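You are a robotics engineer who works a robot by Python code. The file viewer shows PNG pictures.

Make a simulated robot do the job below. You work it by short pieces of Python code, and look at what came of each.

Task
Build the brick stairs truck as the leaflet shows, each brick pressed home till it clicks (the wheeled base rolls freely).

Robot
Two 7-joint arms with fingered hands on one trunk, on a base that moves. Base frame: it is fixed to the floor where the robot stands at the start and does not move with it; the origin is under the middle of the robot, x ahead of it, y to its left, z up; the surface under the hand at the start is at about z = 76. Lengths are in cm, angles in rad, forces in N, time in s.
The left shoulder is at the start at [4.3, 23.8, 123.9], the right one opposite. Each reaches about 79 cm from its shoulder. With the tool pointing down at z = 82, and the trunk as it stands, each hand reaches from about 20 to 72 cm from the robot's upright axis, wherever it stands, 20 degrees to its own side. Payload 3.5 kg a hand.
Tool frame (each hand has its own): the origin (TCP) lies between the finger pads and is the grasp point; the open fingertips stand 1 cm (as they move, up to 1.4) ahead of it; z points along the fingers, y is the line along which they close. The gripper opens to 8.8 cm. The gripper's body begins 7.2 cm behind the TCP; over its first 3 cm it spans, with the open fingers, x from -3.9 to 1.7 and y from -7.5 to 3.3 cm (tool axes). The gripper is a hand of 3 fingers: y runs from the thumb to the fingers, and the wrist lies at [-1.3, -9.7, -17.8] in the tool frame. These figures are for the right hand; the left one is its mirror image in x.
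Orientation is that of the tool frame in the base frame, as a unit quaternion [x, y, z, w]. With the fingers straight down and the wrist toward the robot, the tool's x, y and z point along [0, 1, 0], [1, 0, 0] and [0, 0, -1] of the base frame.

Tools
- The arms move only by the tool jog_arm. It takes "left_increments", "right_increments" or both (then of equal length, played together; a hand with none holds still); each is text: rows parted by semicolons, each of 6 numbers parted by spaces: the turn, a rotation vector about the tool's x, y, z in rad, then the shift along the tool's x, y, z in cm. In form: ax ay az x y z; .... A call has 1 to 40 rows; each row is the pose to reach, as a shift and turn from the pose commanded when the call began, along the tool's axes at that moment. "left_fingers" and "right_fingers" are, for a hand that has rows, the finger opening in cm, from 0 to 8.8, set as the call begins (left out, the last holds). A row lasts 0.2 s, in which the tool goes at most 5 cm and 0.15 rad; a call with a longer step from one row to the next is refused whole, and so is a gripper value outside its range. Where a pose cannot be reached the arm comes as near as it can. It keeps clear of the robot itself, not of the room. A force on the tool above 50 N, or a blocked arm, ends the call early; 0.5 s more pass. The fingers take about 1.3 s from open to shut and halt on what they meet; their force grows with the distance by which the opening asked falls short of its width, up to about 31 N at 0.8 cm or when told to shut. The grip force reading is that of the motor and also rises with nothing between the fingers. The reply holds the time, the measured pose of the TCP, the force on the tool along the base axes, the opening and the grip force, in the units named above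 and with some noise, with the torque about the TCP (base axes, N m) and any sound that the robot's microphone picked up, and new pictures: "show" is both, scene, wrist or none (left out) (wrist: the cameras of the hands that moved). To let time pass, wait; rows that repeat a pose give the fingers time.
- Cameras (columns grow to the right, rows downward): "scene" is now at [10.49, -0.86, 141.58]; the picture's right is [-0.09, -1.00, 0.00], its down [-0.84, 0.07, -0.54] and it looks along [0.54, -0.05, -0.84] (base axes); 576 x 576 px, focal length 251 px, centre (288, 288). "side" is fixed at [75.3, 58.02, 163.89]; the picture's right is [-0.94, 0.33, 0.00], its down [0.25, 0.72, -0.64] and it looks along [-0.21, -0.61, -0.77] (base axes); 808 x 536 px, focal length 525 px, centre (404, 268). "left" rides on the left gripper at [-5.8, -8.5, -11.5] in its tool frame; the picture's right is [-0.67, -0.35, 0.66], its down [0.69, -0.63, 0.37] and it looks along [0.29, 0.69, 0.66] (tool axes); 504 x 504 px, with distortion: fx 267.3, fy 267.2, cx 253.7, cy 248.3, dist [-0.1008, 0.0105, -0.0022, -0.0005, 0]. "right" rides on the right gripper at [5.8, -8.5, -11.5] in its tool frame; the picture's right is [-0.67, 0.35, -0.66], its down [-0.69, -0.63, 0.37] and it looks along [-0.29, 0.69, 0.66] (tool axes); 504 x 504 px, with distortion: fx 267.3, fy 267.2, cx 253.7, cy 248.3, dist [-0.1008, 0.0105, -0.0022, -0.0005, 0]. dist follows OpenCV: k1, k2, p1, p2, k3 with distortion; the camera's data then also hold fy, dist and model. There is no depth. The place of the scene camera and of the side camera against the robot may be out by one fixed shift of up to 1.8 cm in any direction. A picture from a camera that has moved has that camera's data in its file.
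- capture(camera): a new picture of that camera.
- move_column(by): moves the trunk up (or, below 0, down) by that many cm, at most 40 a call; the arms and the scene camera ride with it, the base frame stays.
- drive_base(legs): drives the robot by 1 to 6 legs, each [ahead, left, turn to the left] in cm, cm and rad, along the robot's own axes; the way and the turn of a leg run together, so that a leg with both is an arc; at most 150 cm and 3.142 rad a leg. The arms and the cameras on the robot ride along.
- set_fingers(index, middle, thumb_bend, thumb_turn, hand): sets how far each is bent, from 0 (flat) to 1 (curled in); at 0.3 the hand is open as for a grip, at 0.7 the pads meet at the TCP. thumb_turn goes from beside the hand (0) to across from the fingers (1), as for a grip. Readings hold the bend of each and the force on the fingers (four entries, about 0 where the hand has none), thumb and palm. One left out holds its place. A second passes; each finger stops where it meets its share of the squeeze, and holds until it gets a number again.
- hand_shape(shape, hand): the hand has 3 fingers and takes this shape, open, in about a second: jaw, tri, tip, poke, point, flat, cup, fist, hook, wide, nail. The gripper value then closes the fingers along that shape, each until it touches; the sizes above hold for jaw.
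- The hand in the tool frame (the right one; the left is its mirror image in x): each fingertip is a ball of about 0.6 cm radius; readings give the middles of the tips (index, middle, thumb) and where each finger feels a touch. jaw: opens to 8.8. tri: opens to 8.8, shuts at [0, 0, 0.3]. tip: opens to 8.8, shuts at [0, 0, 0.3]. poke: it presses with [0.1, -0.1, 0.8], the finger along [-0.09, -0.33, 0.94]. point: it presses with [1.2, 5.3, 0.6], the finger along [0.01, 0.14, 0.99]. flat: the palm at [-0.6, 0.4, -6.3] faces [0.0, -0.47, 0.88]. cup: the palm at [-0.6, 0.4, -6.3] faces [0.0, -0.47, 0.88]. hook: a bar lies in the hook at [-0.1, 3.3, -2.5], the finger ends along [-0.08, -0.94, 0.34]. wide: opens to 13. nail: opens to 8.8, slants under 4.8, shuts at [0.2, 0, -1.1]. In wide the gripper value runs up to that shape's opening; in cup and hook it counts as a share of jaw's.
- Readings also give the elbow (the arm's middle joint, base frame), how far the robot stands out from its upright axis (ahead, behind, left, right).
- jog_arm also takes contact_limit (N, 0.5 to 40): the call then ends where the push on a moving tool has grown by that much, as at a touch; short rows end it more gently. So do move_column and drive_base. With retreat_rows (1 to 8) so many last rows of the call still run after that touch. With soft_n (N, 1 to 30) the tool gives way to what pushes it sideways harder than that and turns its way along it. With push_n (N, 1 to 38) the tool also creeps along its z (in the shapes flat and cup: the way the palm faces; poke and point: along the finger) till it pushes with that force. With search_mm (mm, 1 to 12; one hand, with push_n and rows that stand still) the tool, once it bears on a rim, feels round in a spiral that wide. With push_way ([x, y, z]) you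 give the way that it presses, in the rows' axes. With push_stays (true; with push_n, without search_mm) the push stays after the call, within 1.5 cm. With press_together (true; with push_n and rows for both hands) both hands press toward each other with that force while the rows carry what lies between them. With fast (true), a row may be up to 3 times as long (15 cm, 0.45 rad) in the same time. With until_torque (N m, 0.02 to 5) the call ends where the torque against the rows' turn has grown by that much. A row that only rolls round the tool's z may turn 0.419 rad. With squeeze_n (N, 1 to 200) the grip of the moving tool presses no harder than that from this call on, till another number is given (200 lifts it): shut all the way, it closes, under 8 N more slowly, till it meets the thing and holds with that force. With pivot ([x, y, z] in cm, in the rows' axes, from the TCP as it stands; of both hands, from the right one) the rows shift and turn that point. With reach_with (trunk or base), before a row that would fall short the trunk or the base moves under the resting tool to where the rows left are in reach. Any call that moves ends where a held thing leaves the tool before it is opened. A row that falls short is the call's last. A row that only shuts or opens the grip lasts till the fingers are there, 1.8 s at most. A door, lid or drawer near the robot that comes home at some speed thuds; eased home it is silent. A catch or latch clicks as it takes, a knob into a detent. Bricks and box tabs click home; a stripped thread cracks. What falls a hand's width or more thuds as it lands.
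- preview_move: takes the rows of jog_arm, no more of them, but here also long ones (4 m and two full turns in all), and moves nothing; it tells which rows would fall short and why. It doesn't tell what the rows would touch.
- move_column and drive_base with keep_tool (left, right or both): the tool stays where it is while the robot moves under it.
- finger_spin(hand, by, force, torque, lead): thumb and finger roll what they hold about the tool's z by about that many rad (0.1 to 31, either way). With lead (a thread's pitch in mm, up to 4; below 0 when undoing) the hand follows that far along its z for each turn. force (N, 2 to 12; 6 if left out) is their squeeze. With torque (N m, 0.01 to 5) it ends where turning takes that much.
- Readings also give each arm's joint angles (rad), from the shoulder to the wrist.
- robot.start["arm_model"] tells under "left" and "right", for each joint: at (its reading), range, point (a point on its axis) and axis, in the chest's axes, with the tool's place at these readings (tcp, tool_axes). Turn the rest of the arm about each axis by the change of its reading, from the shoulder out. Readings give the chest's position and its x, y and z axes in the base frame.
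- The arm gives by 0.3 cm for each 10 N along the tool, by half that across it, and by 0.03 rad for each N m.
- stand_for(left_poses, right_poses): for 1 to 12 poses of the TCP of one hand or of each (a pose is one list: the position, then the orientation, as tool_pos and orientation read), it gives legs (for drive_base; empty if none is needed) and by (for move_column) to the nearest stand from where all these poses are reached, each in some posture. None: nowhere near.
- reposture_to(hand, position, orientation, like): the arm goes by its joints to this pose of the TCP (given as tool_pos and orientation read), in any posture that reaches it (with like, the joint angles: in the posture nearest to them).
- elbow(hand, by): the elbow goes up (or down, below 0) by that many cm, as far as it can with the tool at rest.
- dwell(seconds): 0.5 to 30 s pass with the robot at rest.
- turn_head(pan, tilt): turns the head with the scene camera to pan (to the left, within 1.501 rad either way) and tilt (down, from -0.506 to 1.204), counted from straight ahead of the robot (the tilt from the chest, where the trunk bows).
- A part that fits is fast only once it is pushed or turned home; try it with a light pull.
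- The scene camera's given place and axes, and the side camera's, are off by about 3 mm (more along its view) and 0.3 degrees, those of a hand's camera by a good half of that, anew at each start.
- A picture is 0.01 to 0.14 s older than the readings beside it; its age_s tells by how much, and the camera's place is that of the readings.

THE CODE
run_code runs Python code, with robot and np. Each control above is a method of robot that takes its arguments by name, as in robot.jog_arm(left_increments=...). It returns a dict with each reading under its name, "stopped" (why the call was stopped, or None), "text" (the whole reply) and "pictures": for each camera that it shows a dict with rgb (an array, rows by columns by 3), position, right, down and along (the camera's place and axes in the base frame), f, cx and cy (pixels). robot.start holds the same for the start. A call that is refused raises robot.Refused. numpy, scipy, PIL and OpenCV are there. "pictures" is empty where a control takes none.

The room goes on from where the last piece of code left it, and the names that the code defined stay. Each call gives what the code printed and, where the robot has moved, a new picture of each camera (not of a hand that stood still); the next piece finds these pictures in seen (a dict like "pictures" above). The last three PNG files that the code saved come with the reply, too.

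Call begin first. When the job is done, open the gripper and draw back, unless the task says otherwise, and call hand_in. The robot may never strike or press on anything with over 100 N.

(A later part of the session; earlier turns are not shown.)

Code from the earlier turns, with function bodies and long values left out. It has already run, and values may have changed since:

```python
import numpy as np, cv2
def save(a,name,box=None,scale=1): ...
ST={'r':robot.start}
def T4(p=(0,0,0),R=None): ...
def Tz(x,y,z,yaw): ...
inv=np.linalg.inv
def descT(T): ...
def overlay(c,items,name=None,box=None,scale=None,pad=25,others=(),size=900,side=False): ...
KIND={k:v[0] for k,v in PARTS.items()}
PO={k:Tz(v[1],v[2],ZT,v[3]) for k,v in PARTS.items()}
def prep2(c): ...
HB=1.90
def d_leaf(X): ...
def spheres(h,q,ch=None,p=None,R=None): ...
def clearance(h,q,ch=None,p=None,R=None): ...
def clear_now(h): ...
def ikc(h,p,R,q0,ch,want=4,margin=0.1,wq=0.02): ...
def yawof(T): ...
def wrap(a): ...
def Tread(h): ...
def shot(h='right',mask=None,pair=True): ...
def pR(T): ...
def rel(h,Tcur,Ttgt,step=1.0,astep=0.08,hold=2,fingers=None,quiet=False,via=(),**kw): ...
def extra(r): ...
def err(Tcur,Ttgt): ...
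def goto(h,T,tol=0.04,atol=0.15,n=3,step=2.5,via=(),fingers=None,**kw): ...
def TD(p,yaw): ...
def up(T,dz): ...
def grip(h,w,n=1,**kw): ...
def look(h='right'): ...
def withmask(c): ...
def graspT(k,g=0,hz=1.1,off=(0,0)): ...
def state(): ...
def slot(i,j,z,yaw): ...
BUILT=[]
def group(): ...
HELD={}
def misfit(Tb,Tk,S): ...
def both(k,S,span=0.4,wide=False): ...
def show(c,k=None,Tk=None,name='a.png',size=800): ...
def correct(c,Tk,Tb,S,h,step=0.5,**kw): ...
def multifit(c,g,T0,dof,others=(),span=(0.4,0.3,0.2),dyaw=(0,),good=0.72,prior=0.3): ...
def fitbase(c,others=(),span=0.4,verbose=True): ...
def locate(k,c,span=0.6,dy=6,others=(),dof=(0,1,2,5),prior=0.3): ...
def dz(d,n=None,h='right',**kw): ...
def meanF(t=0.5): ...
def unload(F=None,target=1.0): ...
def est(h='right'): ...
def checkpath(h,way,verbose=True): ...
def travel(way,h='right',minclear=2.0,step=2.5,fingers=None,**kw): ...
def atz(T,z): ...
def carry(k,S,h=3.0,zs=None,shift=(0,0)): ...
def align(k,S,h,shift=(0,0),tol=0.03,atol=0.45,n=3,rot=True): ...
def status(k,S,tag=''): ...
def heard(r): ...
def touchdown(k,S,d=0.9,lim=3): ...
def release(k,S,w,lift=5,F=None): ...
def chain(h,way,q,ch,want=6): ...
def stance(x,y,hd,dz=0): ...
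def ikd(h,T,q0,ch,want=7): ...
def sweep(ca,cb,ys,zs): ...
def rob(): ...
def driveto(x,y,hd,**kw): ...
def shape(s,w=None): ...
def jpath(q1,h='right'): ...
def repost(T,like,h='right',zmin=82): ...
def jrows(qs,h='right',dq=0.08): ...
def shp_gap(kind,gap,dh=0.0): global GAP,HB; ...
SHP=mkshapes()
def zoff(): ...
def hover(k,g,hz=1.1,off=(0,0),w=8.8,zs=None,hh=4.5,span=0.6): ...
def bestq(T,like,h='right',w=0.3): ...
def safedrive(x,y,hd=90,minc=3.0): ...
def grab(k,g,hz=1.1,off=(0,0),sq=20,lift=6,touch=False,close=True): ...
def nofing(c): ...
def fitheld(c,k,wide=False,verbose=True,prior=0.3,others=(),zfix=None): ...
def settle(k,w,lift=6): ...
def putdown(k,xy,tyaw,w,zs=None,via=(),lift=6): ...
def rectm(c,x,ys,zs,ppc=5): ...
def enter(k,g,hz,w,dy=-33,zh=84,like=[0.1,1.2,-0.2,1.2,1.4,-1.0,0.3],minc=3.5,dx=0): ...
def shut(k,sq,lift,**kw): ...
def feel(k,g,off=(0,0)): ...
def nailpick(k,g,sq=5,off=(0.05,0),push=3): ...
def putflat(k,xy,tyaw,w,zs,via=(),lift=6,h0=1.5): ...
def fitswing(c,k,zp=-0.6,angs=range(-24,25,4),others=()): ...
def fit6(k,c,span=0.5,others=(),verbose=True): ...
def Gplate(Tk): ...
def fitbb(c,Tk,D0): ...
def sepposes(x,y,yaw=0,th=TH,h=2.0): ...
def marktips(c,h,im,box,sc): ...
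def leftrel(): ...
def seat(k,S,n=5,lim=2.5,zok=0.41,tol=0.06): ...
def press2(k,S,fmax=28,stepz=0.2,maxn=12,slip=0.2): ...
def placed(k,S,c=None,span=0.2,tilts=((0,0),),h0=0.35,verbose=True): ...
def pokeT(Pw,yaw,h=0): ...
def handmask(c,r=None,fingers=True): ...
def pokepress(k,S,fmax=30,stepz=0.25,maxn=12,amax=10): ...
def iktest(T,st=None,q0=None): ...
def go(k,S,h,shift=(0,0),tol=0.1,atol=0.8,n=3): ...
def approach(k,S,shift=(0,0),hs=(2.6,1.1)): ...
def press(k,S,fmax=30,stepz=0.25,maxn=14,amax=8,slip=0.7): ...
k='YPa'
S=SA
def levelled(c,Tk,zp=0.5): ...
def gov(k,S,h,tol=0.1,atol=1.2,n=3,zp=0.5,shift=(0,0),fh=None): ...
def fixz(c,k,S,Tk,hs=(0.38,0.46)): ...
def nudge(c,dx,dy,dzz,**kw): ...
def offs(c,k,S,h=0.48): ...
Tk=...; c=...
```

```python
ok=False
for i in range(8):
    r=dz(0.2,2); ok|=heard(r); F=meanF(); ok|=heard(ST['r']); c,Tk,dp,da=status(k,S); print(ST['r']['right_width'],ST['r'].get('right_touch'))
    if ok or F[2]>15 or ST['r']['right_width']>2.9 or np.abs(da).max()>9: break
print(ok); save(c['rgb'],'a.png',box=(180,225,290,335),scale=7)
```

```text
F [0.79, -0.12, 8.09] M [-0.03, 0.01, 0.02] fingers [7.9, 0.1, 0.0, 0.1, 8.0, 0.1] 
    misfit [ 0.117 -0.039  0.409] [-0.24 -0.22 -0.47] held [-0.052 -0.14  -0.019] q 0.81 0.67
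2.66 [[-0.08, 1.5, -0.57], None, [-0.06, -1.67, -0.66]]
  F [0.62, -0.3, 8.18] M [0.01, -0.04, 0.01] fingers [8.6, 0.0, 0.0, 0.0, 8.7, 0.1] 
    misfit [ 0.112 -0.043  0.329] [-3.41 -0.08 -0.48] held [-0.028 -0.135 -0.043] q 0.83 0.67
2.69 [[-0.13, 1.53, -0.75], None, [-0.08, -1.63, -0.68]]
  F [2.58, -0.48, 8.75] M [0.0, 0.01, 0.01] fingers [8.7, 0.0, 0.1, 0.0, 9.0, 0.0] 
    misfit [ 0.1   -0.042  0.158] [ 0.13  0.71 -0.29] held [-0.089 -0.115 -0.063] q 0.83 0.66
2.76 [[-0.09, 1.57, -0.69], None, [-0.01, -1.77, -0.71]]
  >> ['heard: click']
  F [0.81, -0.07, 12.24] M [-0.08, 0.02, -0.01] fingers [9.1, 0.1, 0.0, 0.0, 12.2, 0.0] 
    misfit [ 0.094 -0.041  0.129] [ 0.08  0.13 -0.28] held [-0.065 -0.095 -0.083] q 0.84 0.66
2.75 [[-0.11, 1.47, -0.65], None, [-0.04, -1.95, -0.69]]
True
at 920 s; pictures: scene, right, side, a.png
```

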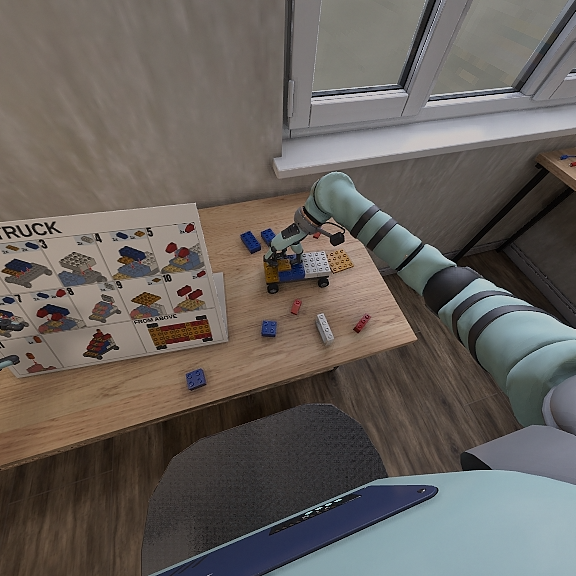

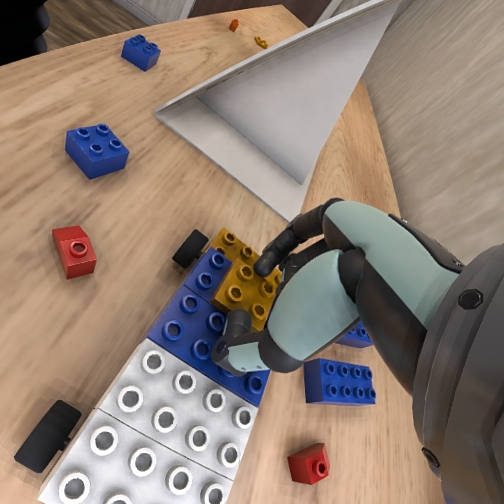

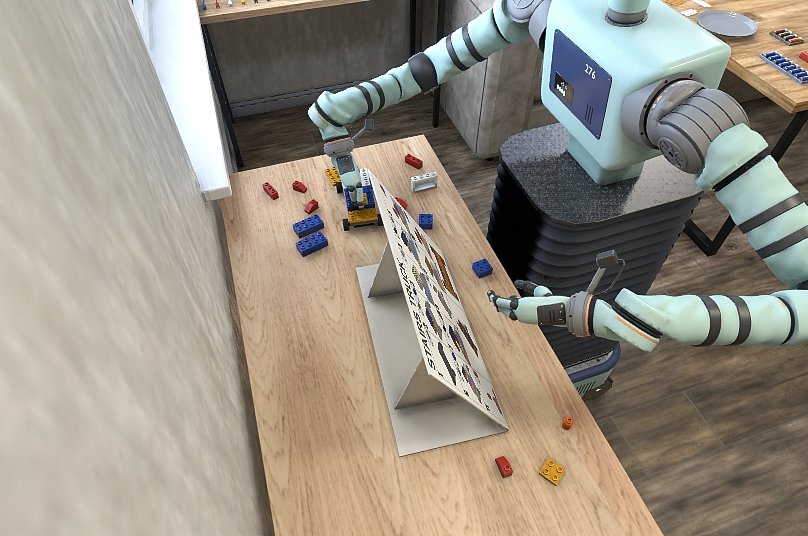

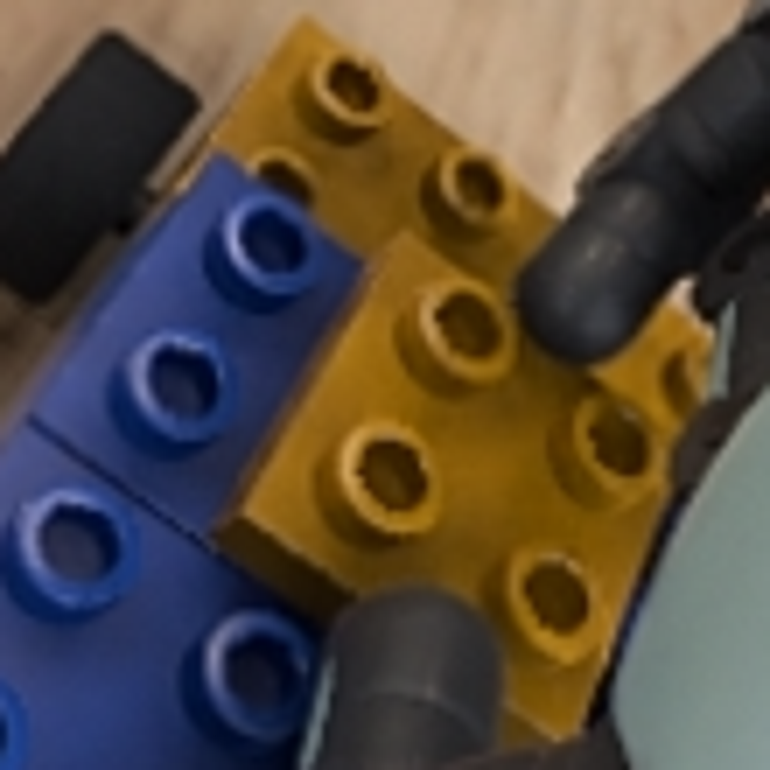

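```python
BIAS22=np.array([0.094,-0.041,0.129])
unload(F); grip('right',3.4); dz(-0.6,2); print(ST['r']['right_finger forces'])
dz(-4,5); BUILT.append((k,S)); c=look(); fitbase(c,span=0.5); BUILT.pop(); placed(k,S,c,h0=0); BUILT.append((k,S)); show(c,size=700)
T0=est(); travel([atz(T0,88),TD((60,-33,88),30)]); shape('tri',8.0)
print(descT(PO['B2']),descT(PO['B1']))
```

```text
F [1.52, 0.0, 2.39] M [-0.03, 0.01, 0.02] fingers [6.2, 0.0, 0.0, 0.0, 6.7, 0.1] 
[0.0, 0.0, 0.0, 0.0, 0.1, 0.0]
base p=[ 56.203 -32.677  78.914] yaw=-97.56 pitch=0.00 roll=0.00 q 0.77 moved [-0.08  -0.376 -0.058]
  placed YPa [ 0.019 -0.003  0.058] [ 0.35  1.   -0.5 ] q 0.84 0.76
path: leaflet 11.3 wall 23.7 table 15.9 ikerr 0.00 q [ 0.71  0.76 -0.45  1.84  1.28 -1.53  0.68]
travel -> [60.08, -32.93, 88.04] F [-0.1, 0.4, 0.6] q [ 0.71  0.76 -0.45  1.85  1.28 -1.54  0.69] clear [16.4, 18.0, 24.3, 16.0] 
p=[ 69.259 -29.253  75.847] yaw=-165.80 pitch=0.00 roll=0.00 p=[ 69.863 -23.558  75.847] yaw=14.80 pitch=0.00 roll=0.00
at 930 s; pictures: scene, right, side, a.png
```

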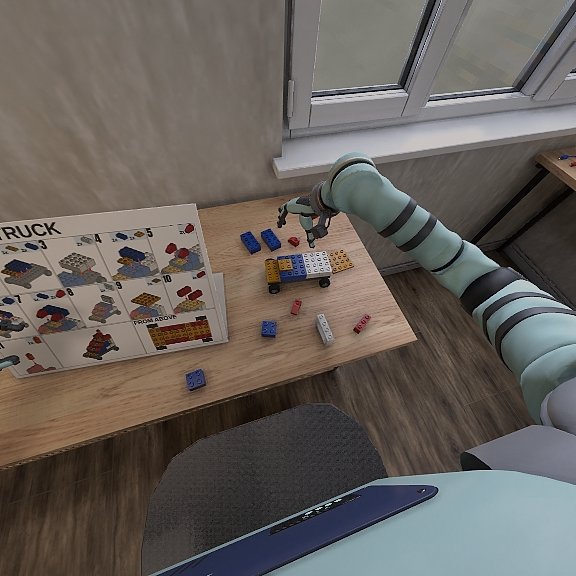

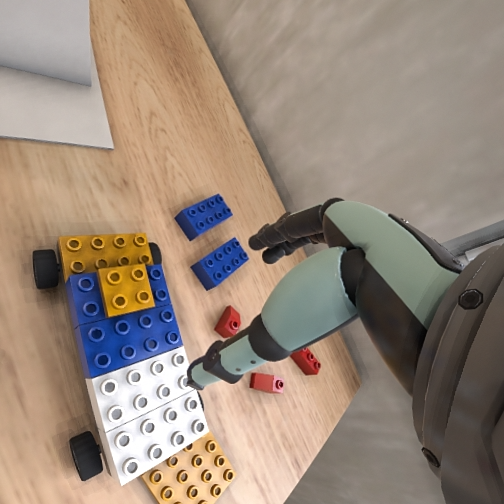

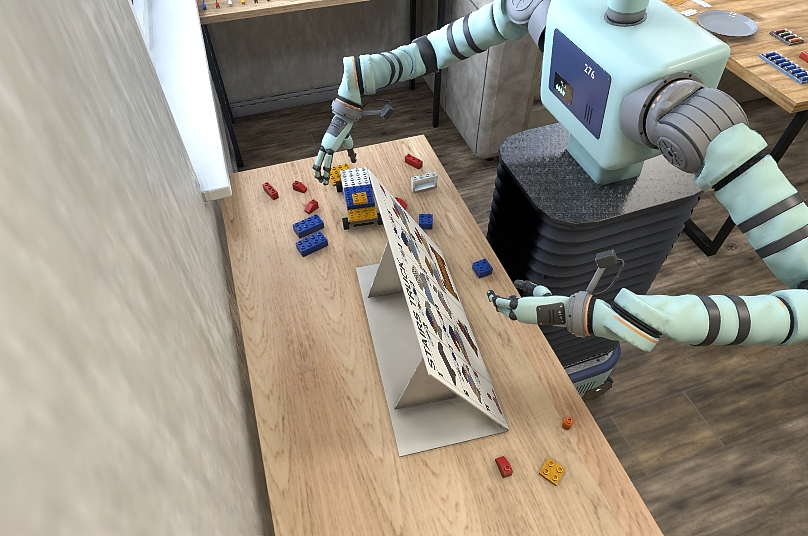

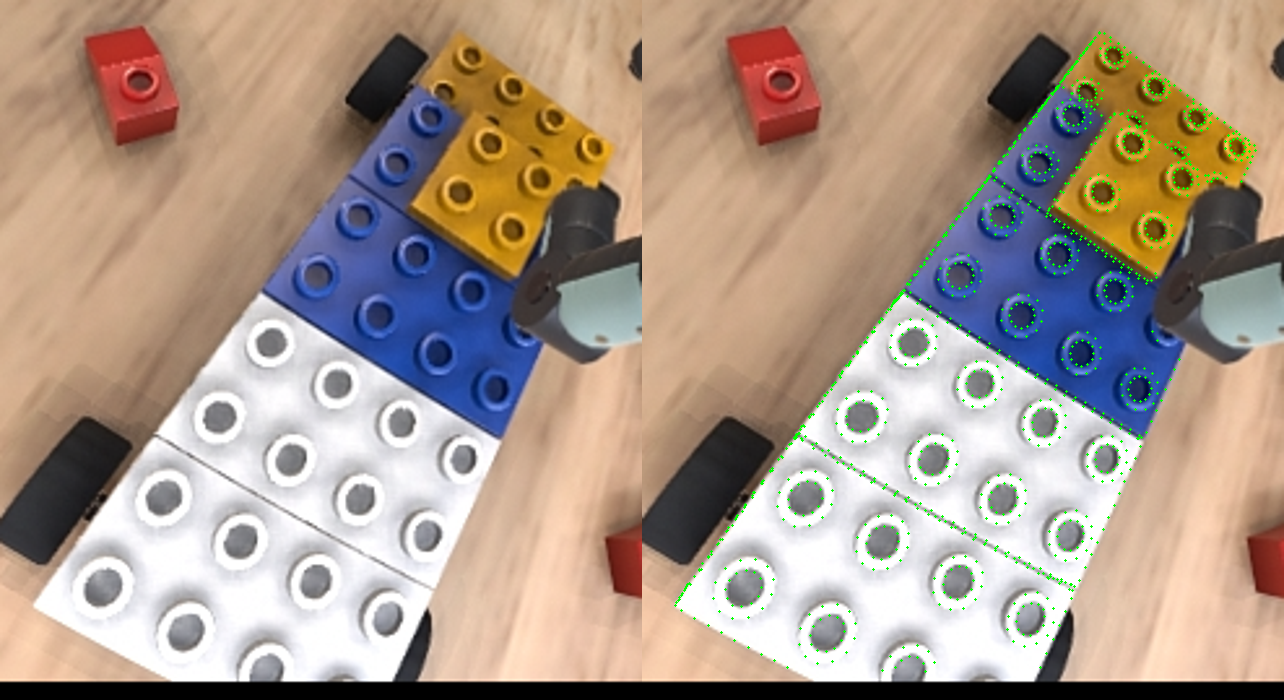

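```python
k='B2'; PO[k]=PO[k]@Tz(0,0,0,180)
c=hover(k,0,hz=1.35,w=8.0,zs=87)
c=grab(k,0,hz=1.35,sq=25,lift=7)
S=slot(4.5,1.5,HB,90)
c,Tk,Tb=carry(k,S,2.2,shift=(0.3,0))
```

```text
path: leaflet 9.3 wall 14.8 table 14.6 ikerr 0.00 q [ 0.89  0.5  -0.58  1.34  0.94 -1.33  0.79]
travel -> [69.3, -29.23, 81.97] F [0.5, 0.5, 0.6] q [ 0.88  0.5  -0.57  1.36  0.93 -1.35  0.79] clear [10.3, 18.0, 14.8, 14.8] 
B2 p=[ 69.401 -29.285  75.847] yaw=14.20 pitch=0.00 roll=0.00 q 0.88 moved [ 0.142 -0.033  0.   ] -0.00
B2 p=[ 69.401 -29.285  75.847] yaw=14.20 pitch=0.00 roll=0.00 q 0.88 moved [0. 0. 0.] -0.00
B2 p=[ 69.242 -29.336  75.847] yaw=14.18 pitch=0.00 roll=0.00 q 0.72 moved [-0.159 -0.051  0.   ] -0.01
B2 p=[ 69.256 -29.37   75.847] yaw=14.16 pitch=0.00 roll=0.00 q 0.74 moved [ 0.014 -0.034  0.   ] -0.03
B2 p=[ 69.236 -29.338  75.847] yaw=14.15 pitch=0.00 roll=0.00 q 0.67 moved [-0.019  0.032  0.   ] -0.01
z samples [77.56 77.59 77.38 77.48 77.54 77.6 ] tcp above table 1.68 off (array([-0.06 , -0.069,  0.024]), array([0.014, 0.099, 0.067]))
grip 0 5.41 [13.5, 12.4, 0.1, 0.0, 25.9, 0.1] [[0.66, 3.19, 0.28], [-0.67, 3.15, 0.29], [-0.01, -3.1, 0.26]] [0.15, 0.23, 0.22] [[0.76, 3.5, 0.34], [-0.79, 3.53, 0.35], [0.02, -3.49, 0.31]]
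B2 p=[ 69.317 -29.333  75.847] yaw=14.55 pitch=0.00 roll=0.00 q 0.78 moved [0.081 0.006 0.   ] 0.40
  in tool [-0.051 -0.005  1.676]
held B2 in tool [-0.104  0.101  1.806] up [-0.005 -0.003 -1.   ] change [ 0.105 -0.054 -0.129] [ 0.22 -0.29  0.25] q 0.81
path: leaflet 8.9 wall 14.7 table 15.0 ikerr 0.00 q [ 0.69  0.75 -0.68  2.02  0.99 -1.9   1.72]
travel -> [56.0, -32.86, 84.94] F [-0.9, 0.7, 0.5] q [ 0.57  0.58 -0.49  2.04  0.92 -2.02  1.57] clear [10.5, 18.0, 28.1, 10.6] 
held B2 in tool [-0.06   0.095  1.796] up [ 0.006  0.003 -1.   ] change [-0.005  0.044  0.01 ] [-0.59  0.37 -1.56] q 0.80
base p=[ 56.232 -32.698  78.844] yaw=-97.69 pitch=0.00 roll=0.00 q 0.79 moved [ 0.029 -0.022 -0.072]
  misfit [ 0.19  -0.124  2.221] [-0.36 -0.82 -1.15]
at 943 s; pictures: scene, right, side, h.png, a.png
```

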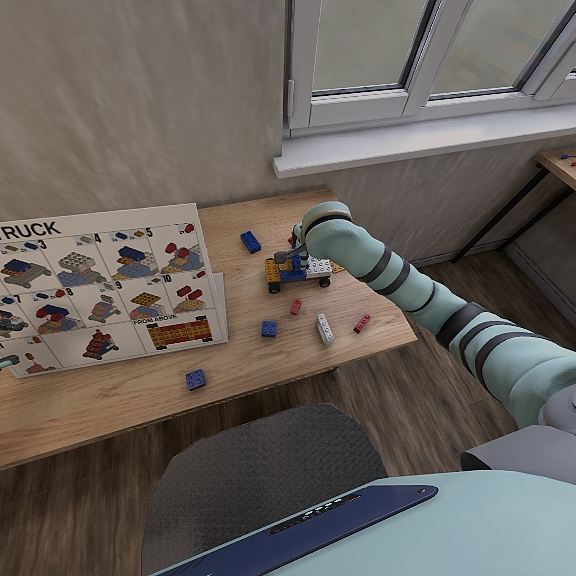

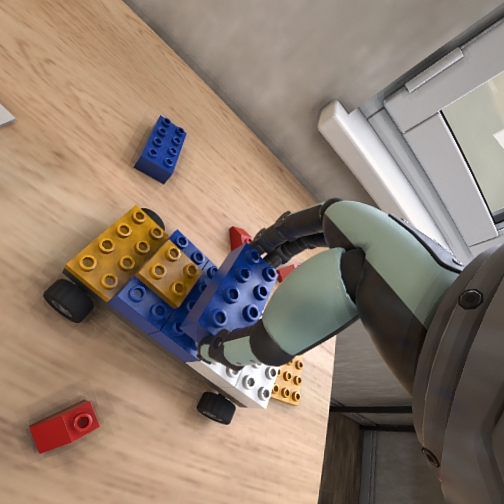

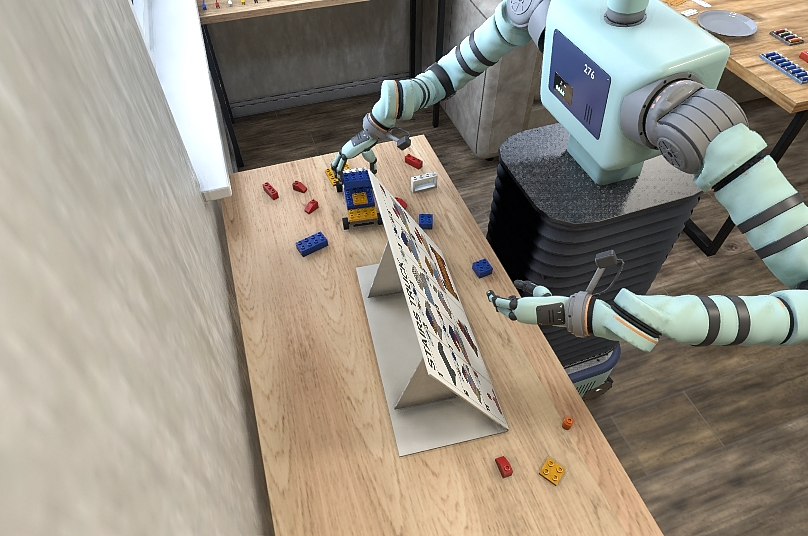

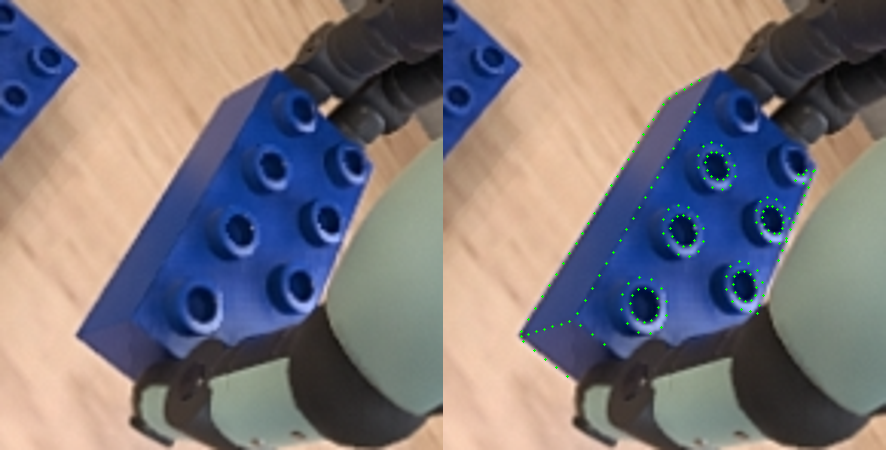

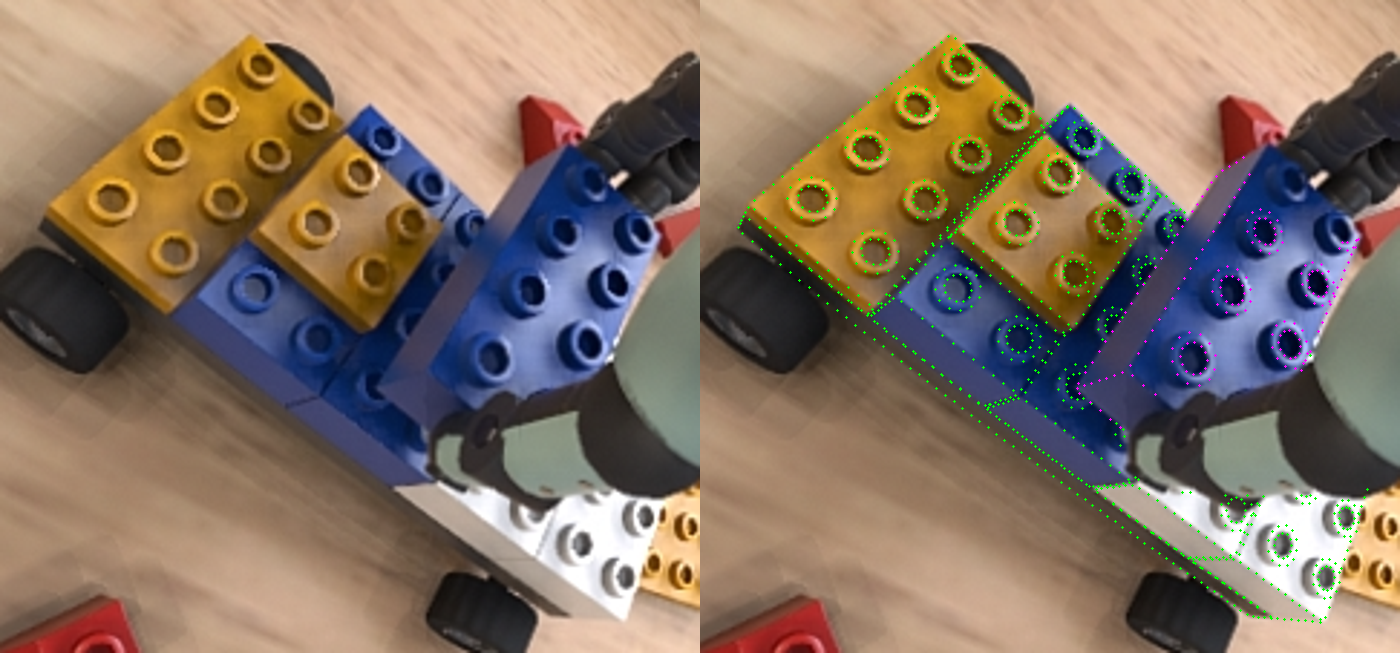

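```python
approach(k,S,(0.15,0),hs=(1.2,)); ok=seat(k,S,n=4); print('seated',ok)
if ok:
    grip('right',0,squeeze_n=31); meanF()
    ok,F=press(k,S,stepz=0.3); print('clicked',ok)
    if ok: c=release(k,S,8.0,F=F)
if not ok: c=look(); show(c,k,c['tool']@HELD[k],size=700)
```

```text
go [ 0.04  -0.122  2.219] [-0.32 -0.77 -1.11] q 0.80 0.79
  go [ 0.1   -0.103  1.181] [-0.01  0.14  1.84] q 0.84 0.76
  go [-0.048  0.045  1.185] [-0.11  0.12  0.35] q 0.81 0.78
  go [0.101 0.046 1.184] [-0.12  0.11  0.38] q 0.82 0.77
  go [-0.136 -0.017  0.687] [ 0.1   0.34 -1.67] q 0.87 0.76
  go [-0.159  0.006  0.668] [-0.02  0.79 -0.21] q 0.86 0.76
  go [ 0.045 -0.044  0.653] [ 0.25 -0.68  0.23] q 0.85 0.81
  >> ["stopped in row 9 (right hand): the force on the tool changed by as much as was asked; the commanded pose now lies on the row's line, as far along as the tool got"]
  F [-0.22, 0.23, 1.51] M [0.01, 0.02, -0.02] fingers [13.4, 11.5, 0.1, 0.0, 25.3, 0.0] 
   seat misfit [0.078 0.023 0.446] [0.15 0.19 0.16] held [-0.057  0.071  1.807] q 0.84 0.78
  >> ["stopped in row 8 (right hand): the force on the tool changed by as much as was asked; the commanded pose now lies on the row's line, as far along as the tool got"]
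  F [-1.15, 0.13, 1.22] M [0.01, 0.01, -0.03] fingers [12.8, 10.7, 0.0, 0.1, 25.2, 0.0] 
   seat misfit [ 0.006 -0.006  0.362] [-0.   -0.62 -0.04] held [-0.074  0.059  1.817] q 0.82 0.78
seated True
  F [-1.41, 0.33, 1.49] M [0.03, -0.01, 0.01] fingers [16.4, 14.3, 0.1, 0.0, 32.0, 0.0] 
  F [0.14, -0.13, 7.07] M [0.01, 0.0, 0.01] fingers [16.2, 15.6, 0.0, 0.0, 31.6, 0.0] 
    misfit [-0.008 -0.014  0.356] [ 0.12 -0.41 -0.03] held [-0.117  0.098  1.766] q 0.81 0.77
  F [-1.05, -0.15, 12.55] M [-0.02, 0.0, 0.0] fingers [16.1, 14.2, 0.1, 0.0, 31.7, 0.1] 
    misfit [-0.001  0.006  0.309] [ 0.03 -0.13  0.07] held [-0.124  0.096  1.734] q 0.81 0.77
  F [0.12, -0.06, 16.13] M [0.01, -0.03, -0.02] fingers [16.4, 15.4, 0.0, 0.0, 31.5, 0.0] 
    misfit [-0.005 -0.005  0.315] [ 0.04 -0.42  0.05] held [-0.129  0.104  1.692] q 0.81 0.78
  >> ['heard: click']
  F [-2.03, 0.3, 17.75] M [0.03, 0.03, -0.01] fingers [15.7, 14.4, 0.0, 0.0, 31.8, 0.0] 
    misfit [-0.035 -0.016  0.034] [-0.22  0.3   0.12] held [-0.102  0.046  1.652] q 0.80 0.77
clicked True
  F [0.92, -0.08, 5.3] M [0.01, -0.03, -0.02] fingers [16.4, 15.2, 0.1, 0.0, 31.1, 0.0] 
  F [0.05, 0.14, -1.31] M [-0.02, 0.01, -0.03] fingers [16.5, 14.6, 0.0, 0.1, 31.1, 0.0] 
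base p=[ 56.249 -33.091  78.9  ] yaw=-97.38 pitch=0.00 roll=0.00 q 0.78 moved [-0.091 -0.087 -0.055]
at 967 s; pictures: scene, right, side, a.png
```

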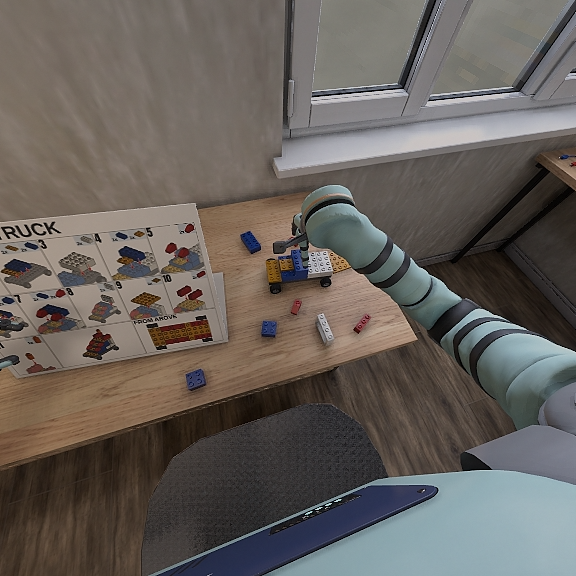

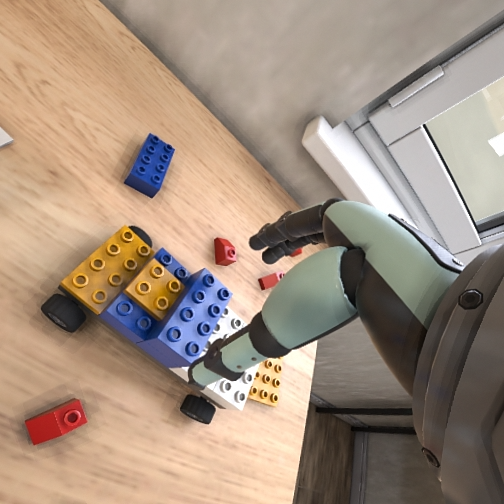

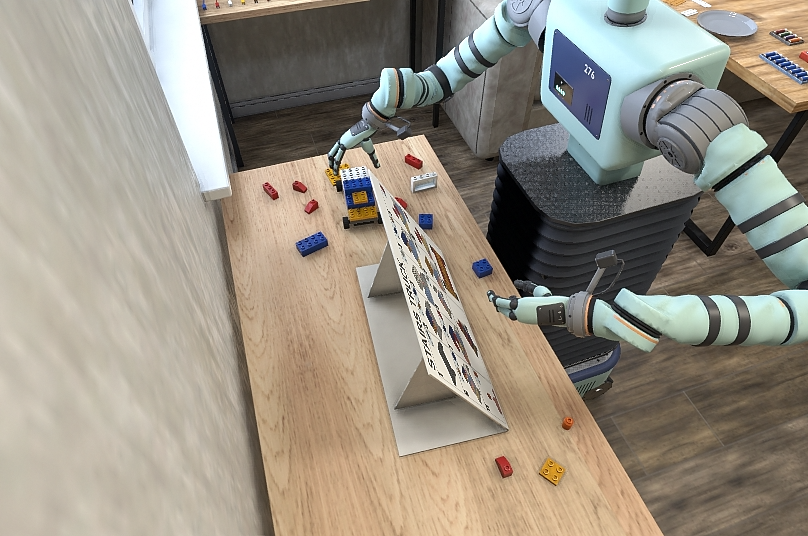

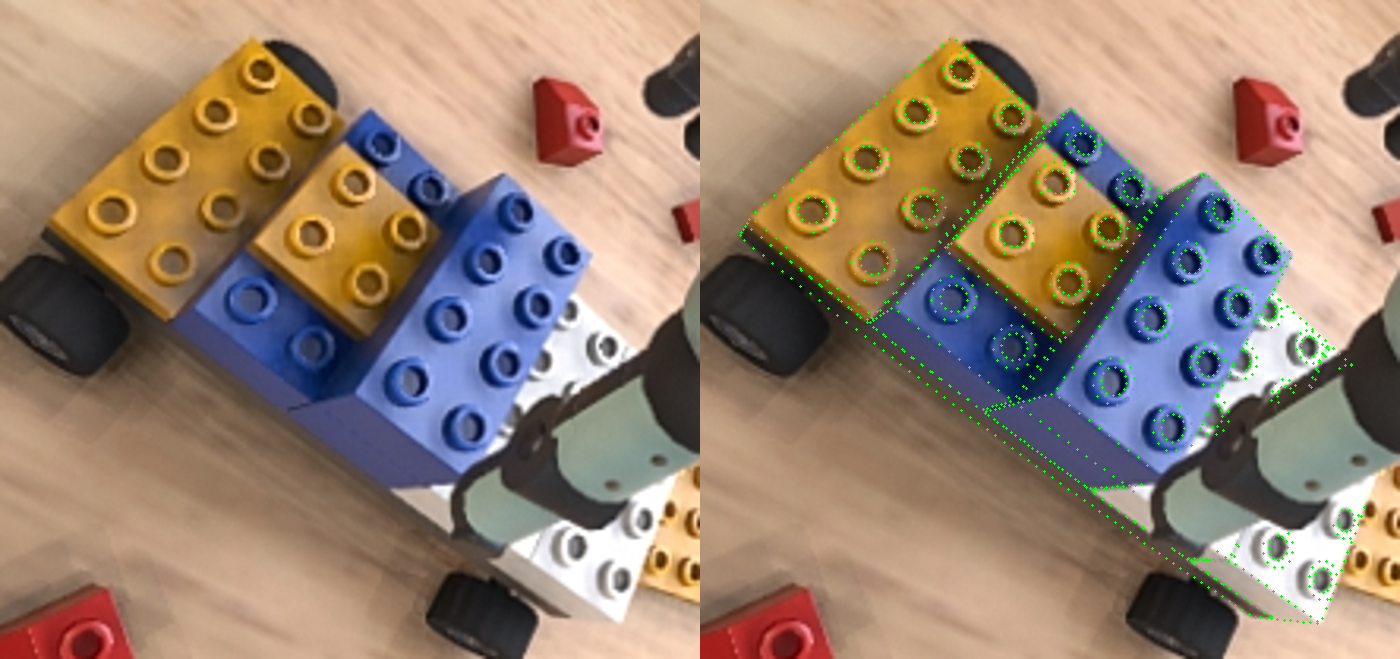

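```python
T0=est(); travel([atz(T0,88)]); shape('tip',3.2)
for kk in ('S3','S1','S2'): iktest(graspT(kk,90,1.6,(-0.2,0)))
k='S3'
c=hover(k,90,hz=1.6,off=(-0.25,0),w=3.2,zs=88)
```

```text
path: leaflet 10.8 wall 27.9 table 10.8 ikerr 0.00 q [ 0.62  0.54 -0.43  2.05  1.01 -2.16  1.58]
travel -> [56.04, -32.7, 88.04] F [-1.0, 0.8, 0.0] q [ 0.61  0.54 -0.43  2.07  1.02 -2.18  1.6 ] clear [10.8, 18.0, 28.0, 10.8] 
   None yaw 50 [ 0.44  0.87 -0.7   2.06  1.12 -1.16  0.4 ] e 0.00 leaf 12.2 wall 38.1
   None yaw 47 [ 0.88  0.7  -0.52  0.93  1.69 -1.16 -0.5 ] e 0.00 leaf 30.0 wall 16.4
   None yaw -61 [ 0.88  0.2  -0.38  1.1   0.51 -2.04  2.17] e 0.00 leaf 8.9 wall 18.8
path: leaflet 10.8 wall 27.9 table 10.8 ikerr 0.00 q [ 0.34  0.66 -0.39  2.15  1.27 -1.56  0.38]
travel -> [47.25, -29.64, 82.49] F [0.7, -0.4, 0.5] q [ 0.36  0.72 -0.43  2.17  1.26 -1.52  0.41] clear [11.7, 16.0, 38.0, 14.5] 
S3 p=[ 46.969 -29.479  75.847] yaw=-39.82 pitch=0.00 roll=0.00 q 0.92 moved [-0.027  0.003  0.   ] 0.07
at 974 s; pictures: scene, right, side, h.png
```

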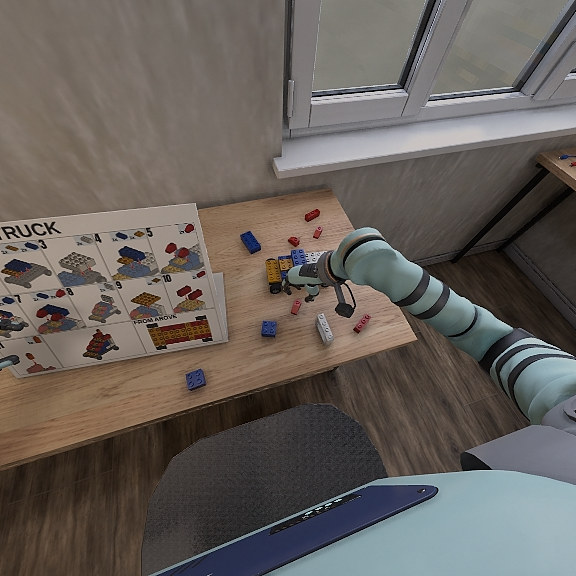

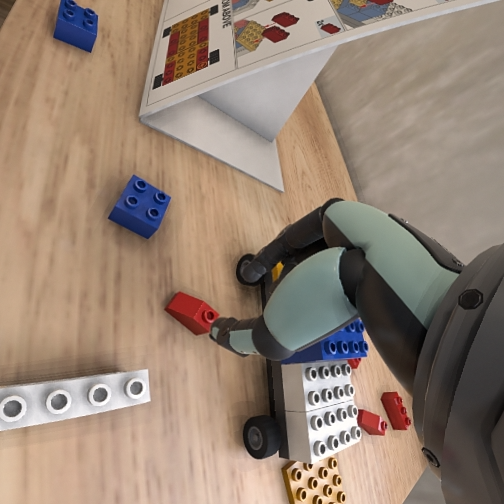

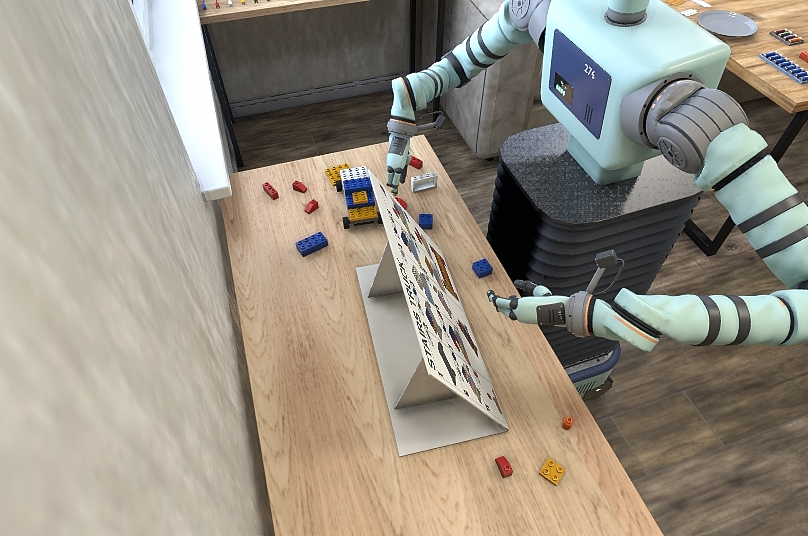

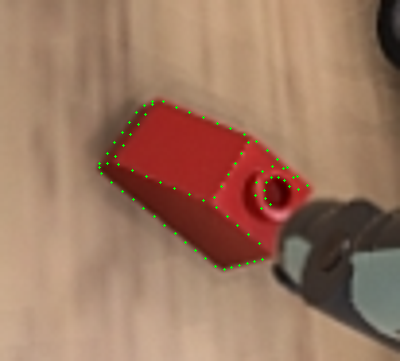

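```python
c=grab(k,90,hz=1.58,off=(-0.25,0),sq=12,lift=0)
H0=HELD[k].copy()
dz(-1.2,3); c=look(); Tk=fitheld(c,k); print('touch',ST['r'].get('right_touch'))
dz(-6,6); c=look(); Tk=fitheld(c,k); overlay(c,[(SHP[KIND[k]],Tk)],'h.png',size=450,pad=25,side=True)
S=slot(2.5,3,HB,0)
c,Tk,Tb=carry(k,S,2.9,shift=(-0.35,0.35))
```

```text
S3 p=[ 46.969 -29.479  75.847] yaw=-39.81 pitch=0.00 roll=0.00 q 0.93 moved [-0.001 -0.     0.   ] 0.01
S3 p=[ 46.945 -29.431  75.847] yaw=-39.78 pitch=0.00 roll=0.00 q 0.86 moved [-0.024  0.048  0.   ] 0.03
S3 p=[ 46.964 -29.621  75.847] yaw=-40.32 pitch=0.00 roll=0.00 q 0.81 moved [ 0.019 -0.19   0.   ] -0.53
S3 p=[ 46.89  -29.559  75.847] yaw=-40.02 pitch=0.00 roll=0.00 q 0.77 moved [-0.074  0.062  0.   ] 0.30
S3 p=[ 46.999 -29.598  75.847] yaw=-40.37 pitch=0.00 roll=0.00 q 0.79 moved [ 0.109 -0.039  0.   ] -0.36
z samples [77.6  77.67 77.9  77.84 77.68 77.75] tcp above table 1.89 off (array([-0.003,  0.023,  0.037]), array([-0.129,  0.148, -0.358]))
grip 0 1.14 [11.2, 0.1, 0.0, 0.0, 11.2, 0.0] [[0.17, 0.7, 0.36], None, [0.04, -0.93, 0.22]] [-0.03, 0.07, 0.15] [[0.19, 0.97, 0.34], [-0.75, -0.35, -4.72], [0.01, -1.33, 0.27]]
S3 p=[ 46.848 -29.704  75.847] yaw=-35.90 pitch=0.00 roll=0.00 q 0.76 moved [-0.151 -0.106  0.   ] 4.47
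  in tool [ 0.316 -0.152  1.892]
held S3 in tool [ 0.282 -0.082  1.976] up [ 0.003 -0.004 -1.   ] change [ 0.039  0.068 -0.084] [ 0.42 -0.23  0.11] q 0.81
touch [[0.11, 0.63, 0.29], None, [0.0, -0.9, 0.19]]
held S3 in tool [ 0.348 -0.11   1.906] up [ 0.014 -0.018 -1.   ] change [-0.067 -0.023  0.07 ] [ 0.75 -0.66 -2.41] q 0.83
path: leaflet 7.2 wall 24.5 table 9.1 ikerr 0.00 q [ 0.63  0.37 -0.38  1.87  0.82 -2.05  1.44]
travel -> [59.43, -30.38, 85.68] F [-0.3, 0.2, -0.4] q [ 0.68  0.49 -0.5   1.88  0.91 -2.02  1.57] clear [7.2, 18.0, 24.6, 11.3] 
held S3 in tool [ 0.301 -0.115  1.873] up [-0.003  0.037 -0.999] change [ 0.047 -0.005  0.033] [-3.12  1.13  2.32] q 0.78
base p=[ 56.082 -32.967  78.93 ] yaw=-97.31 pitch=0.00 roll=0.00 q 0.72 moved [-0.167  0.124  0.03 ]
  misfit [-0.186  0.38   2.85 ] [-3.14  0.97  2.24]
at 988 s; pictures: scene, right, side, h.png, a.png
```

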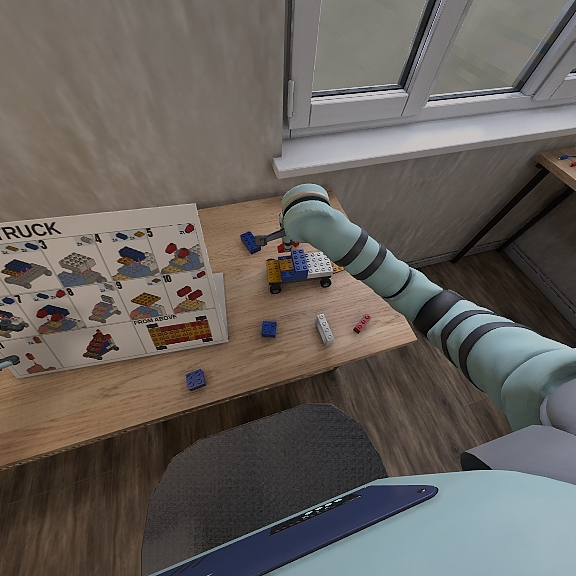

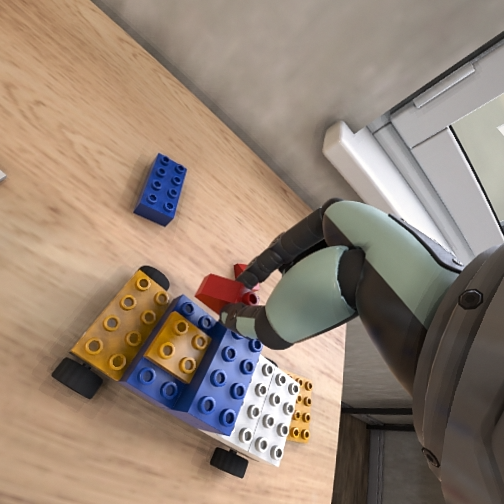

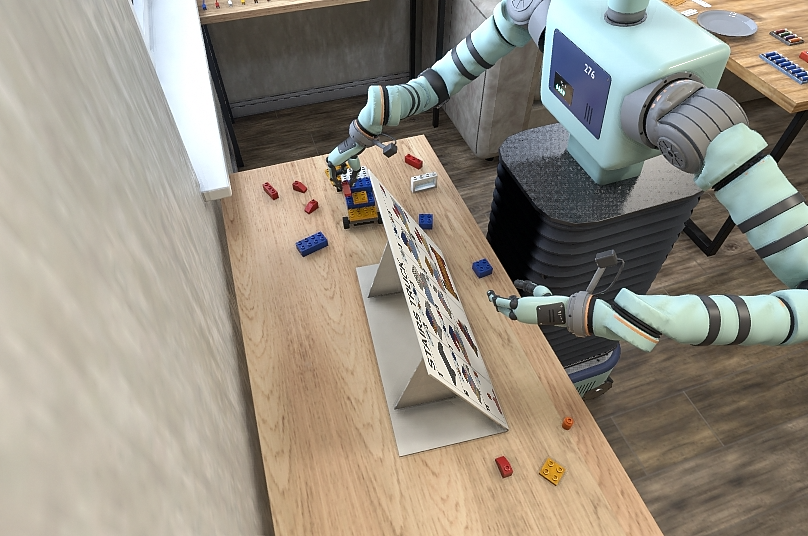

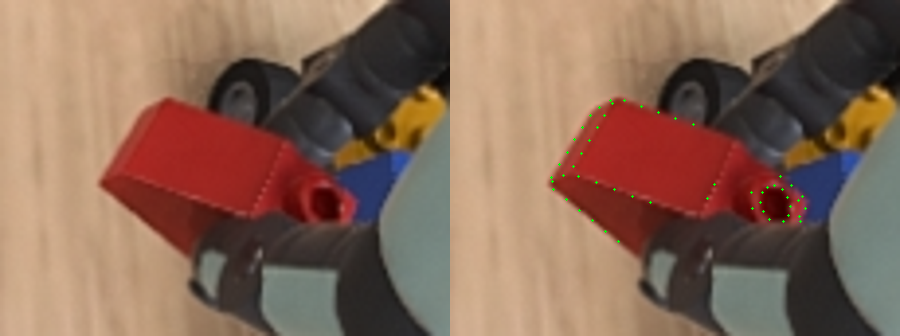

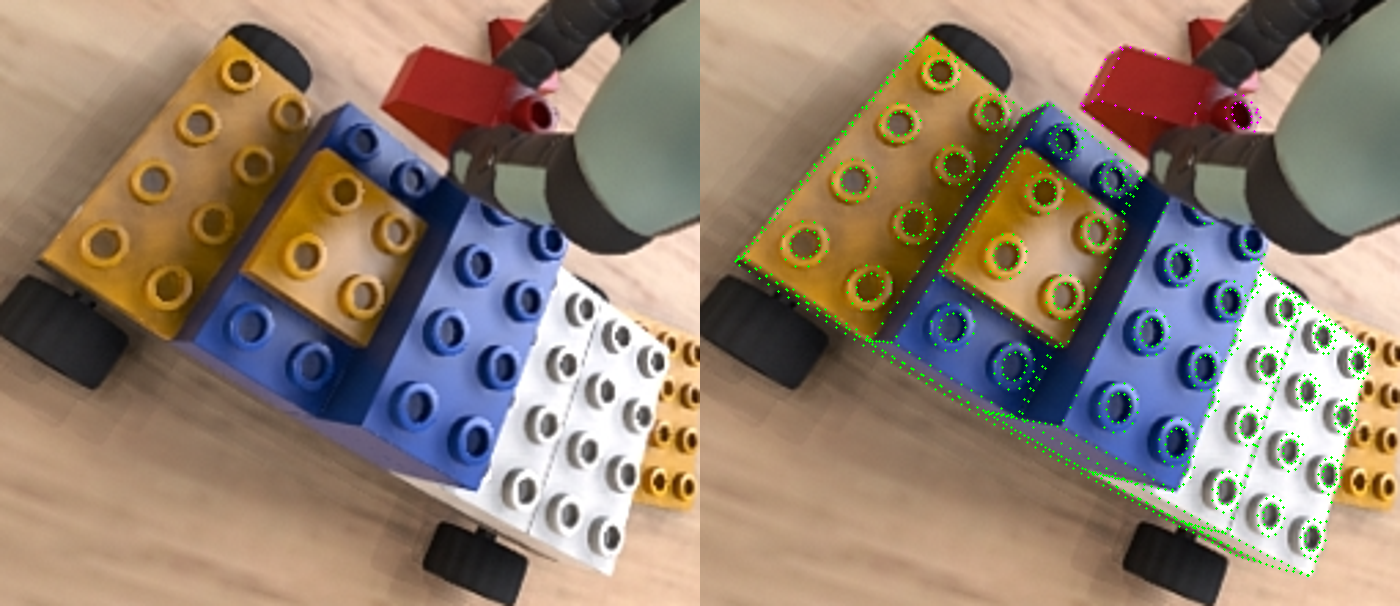

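```python
_fitheld6=fitheld
LOCK={}
def fitheld(c,k,wide=False,verbose=True,prior=0.3,others=(),zfix=None):
    if k not in LOCK: return _fitheld6(c,k,wide,verbose,prior,others,zfix)
    cc=nofing(c); dof=LOCK[k]; T0=c['tool']@HELD[k]
    T,q=multifit(cc,SHP[KIND[k]],T0,dof,others,span=(0.2,0.2,0.1 if 2 in dof else 0),dyaw=(0,),prior=prior)
    H=inv(c['tool'])@T
    if verbose: print('held',k,'in tool',H[:3,3],'up',H[:3,2],'x',H[:3,0],'q %.2f'%q)
    HELD[k]=H; ST['qk']=q; return T
HELD[k]=H0@Tz(0,0,0,-0.4); LOCK[k]=(0,1,4)
c=look(); fitheld(c,k)
go(k,S,2.7,shift=(-0.35,0.3),tol=0.14,atol=1.5,n=2)
go(k,S,1.25,shift=(-0.25,0.2),tol=0.14,atol=1.5,n=2)
c,Tk,Tb=go(k,S,0.75,shift=(-0.02,0.02),tol=0.05,atol=1.2,n=4)
r=dz(0.6,10,contact_limit=1.8); meanF(); c,Tk,dp,da=status(k,S)
overlay(c,[(group(),PO['base']),(SHP[KIND[k]],Tk)],'a.png',box=(150,230,290,370),scale=5,side=True)
```

```text
held S3 in tool [ 0.27  -0.055  1.893] up [ 0.016  0.002 -1.   ] x [-0.998  0.065 -0.016] q 0.71
  go [0.196 0.139 2.829] [-1.19 -0.25  1.82] q 0.72 0.72
  go [-0.162  0.025  2.757] [ 0.02  1.02 -0.07] q 0.67 0.75
  go [0.049 0.066 2.648] [-0.13  0.42 -0.1 ] q 0.68 0.73
  go [-0.05   0.166  2.647] [-0.13  0.46 -0.1 ] q 0.67 0.74
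  go [-0.025 -0.069  1.238] [ 0.01  0.5  -0.02] q 0.62 0.72
  go [-0.255  0.111  1.238] [ 0.01  0.45 -0.02] q 0.65 0.72
  go [-0.012 -0.011  0.717] [-0.18 -0.12 -0.05] q 0.65 0.72
  >> ["stopped in row 9 (right hand): the force on the tool changed by as much as was asked; the commanded pose now lies on the row's line, as far along as the tool got"]
  F [0.44, -0.04, -0.3] M [-0.01, -0.02, 0.02] fingers [10.4, 0.1, 0.0, 0.0, 10.1, 0.0] 
    misfit [-0.018 -0.     0.404] [-0.21  0.14 -0.11] held [ 0.375 -0.083  1.893] q 0.69 0.72
at 995 s; pictures: scene, right, side, a.png
```

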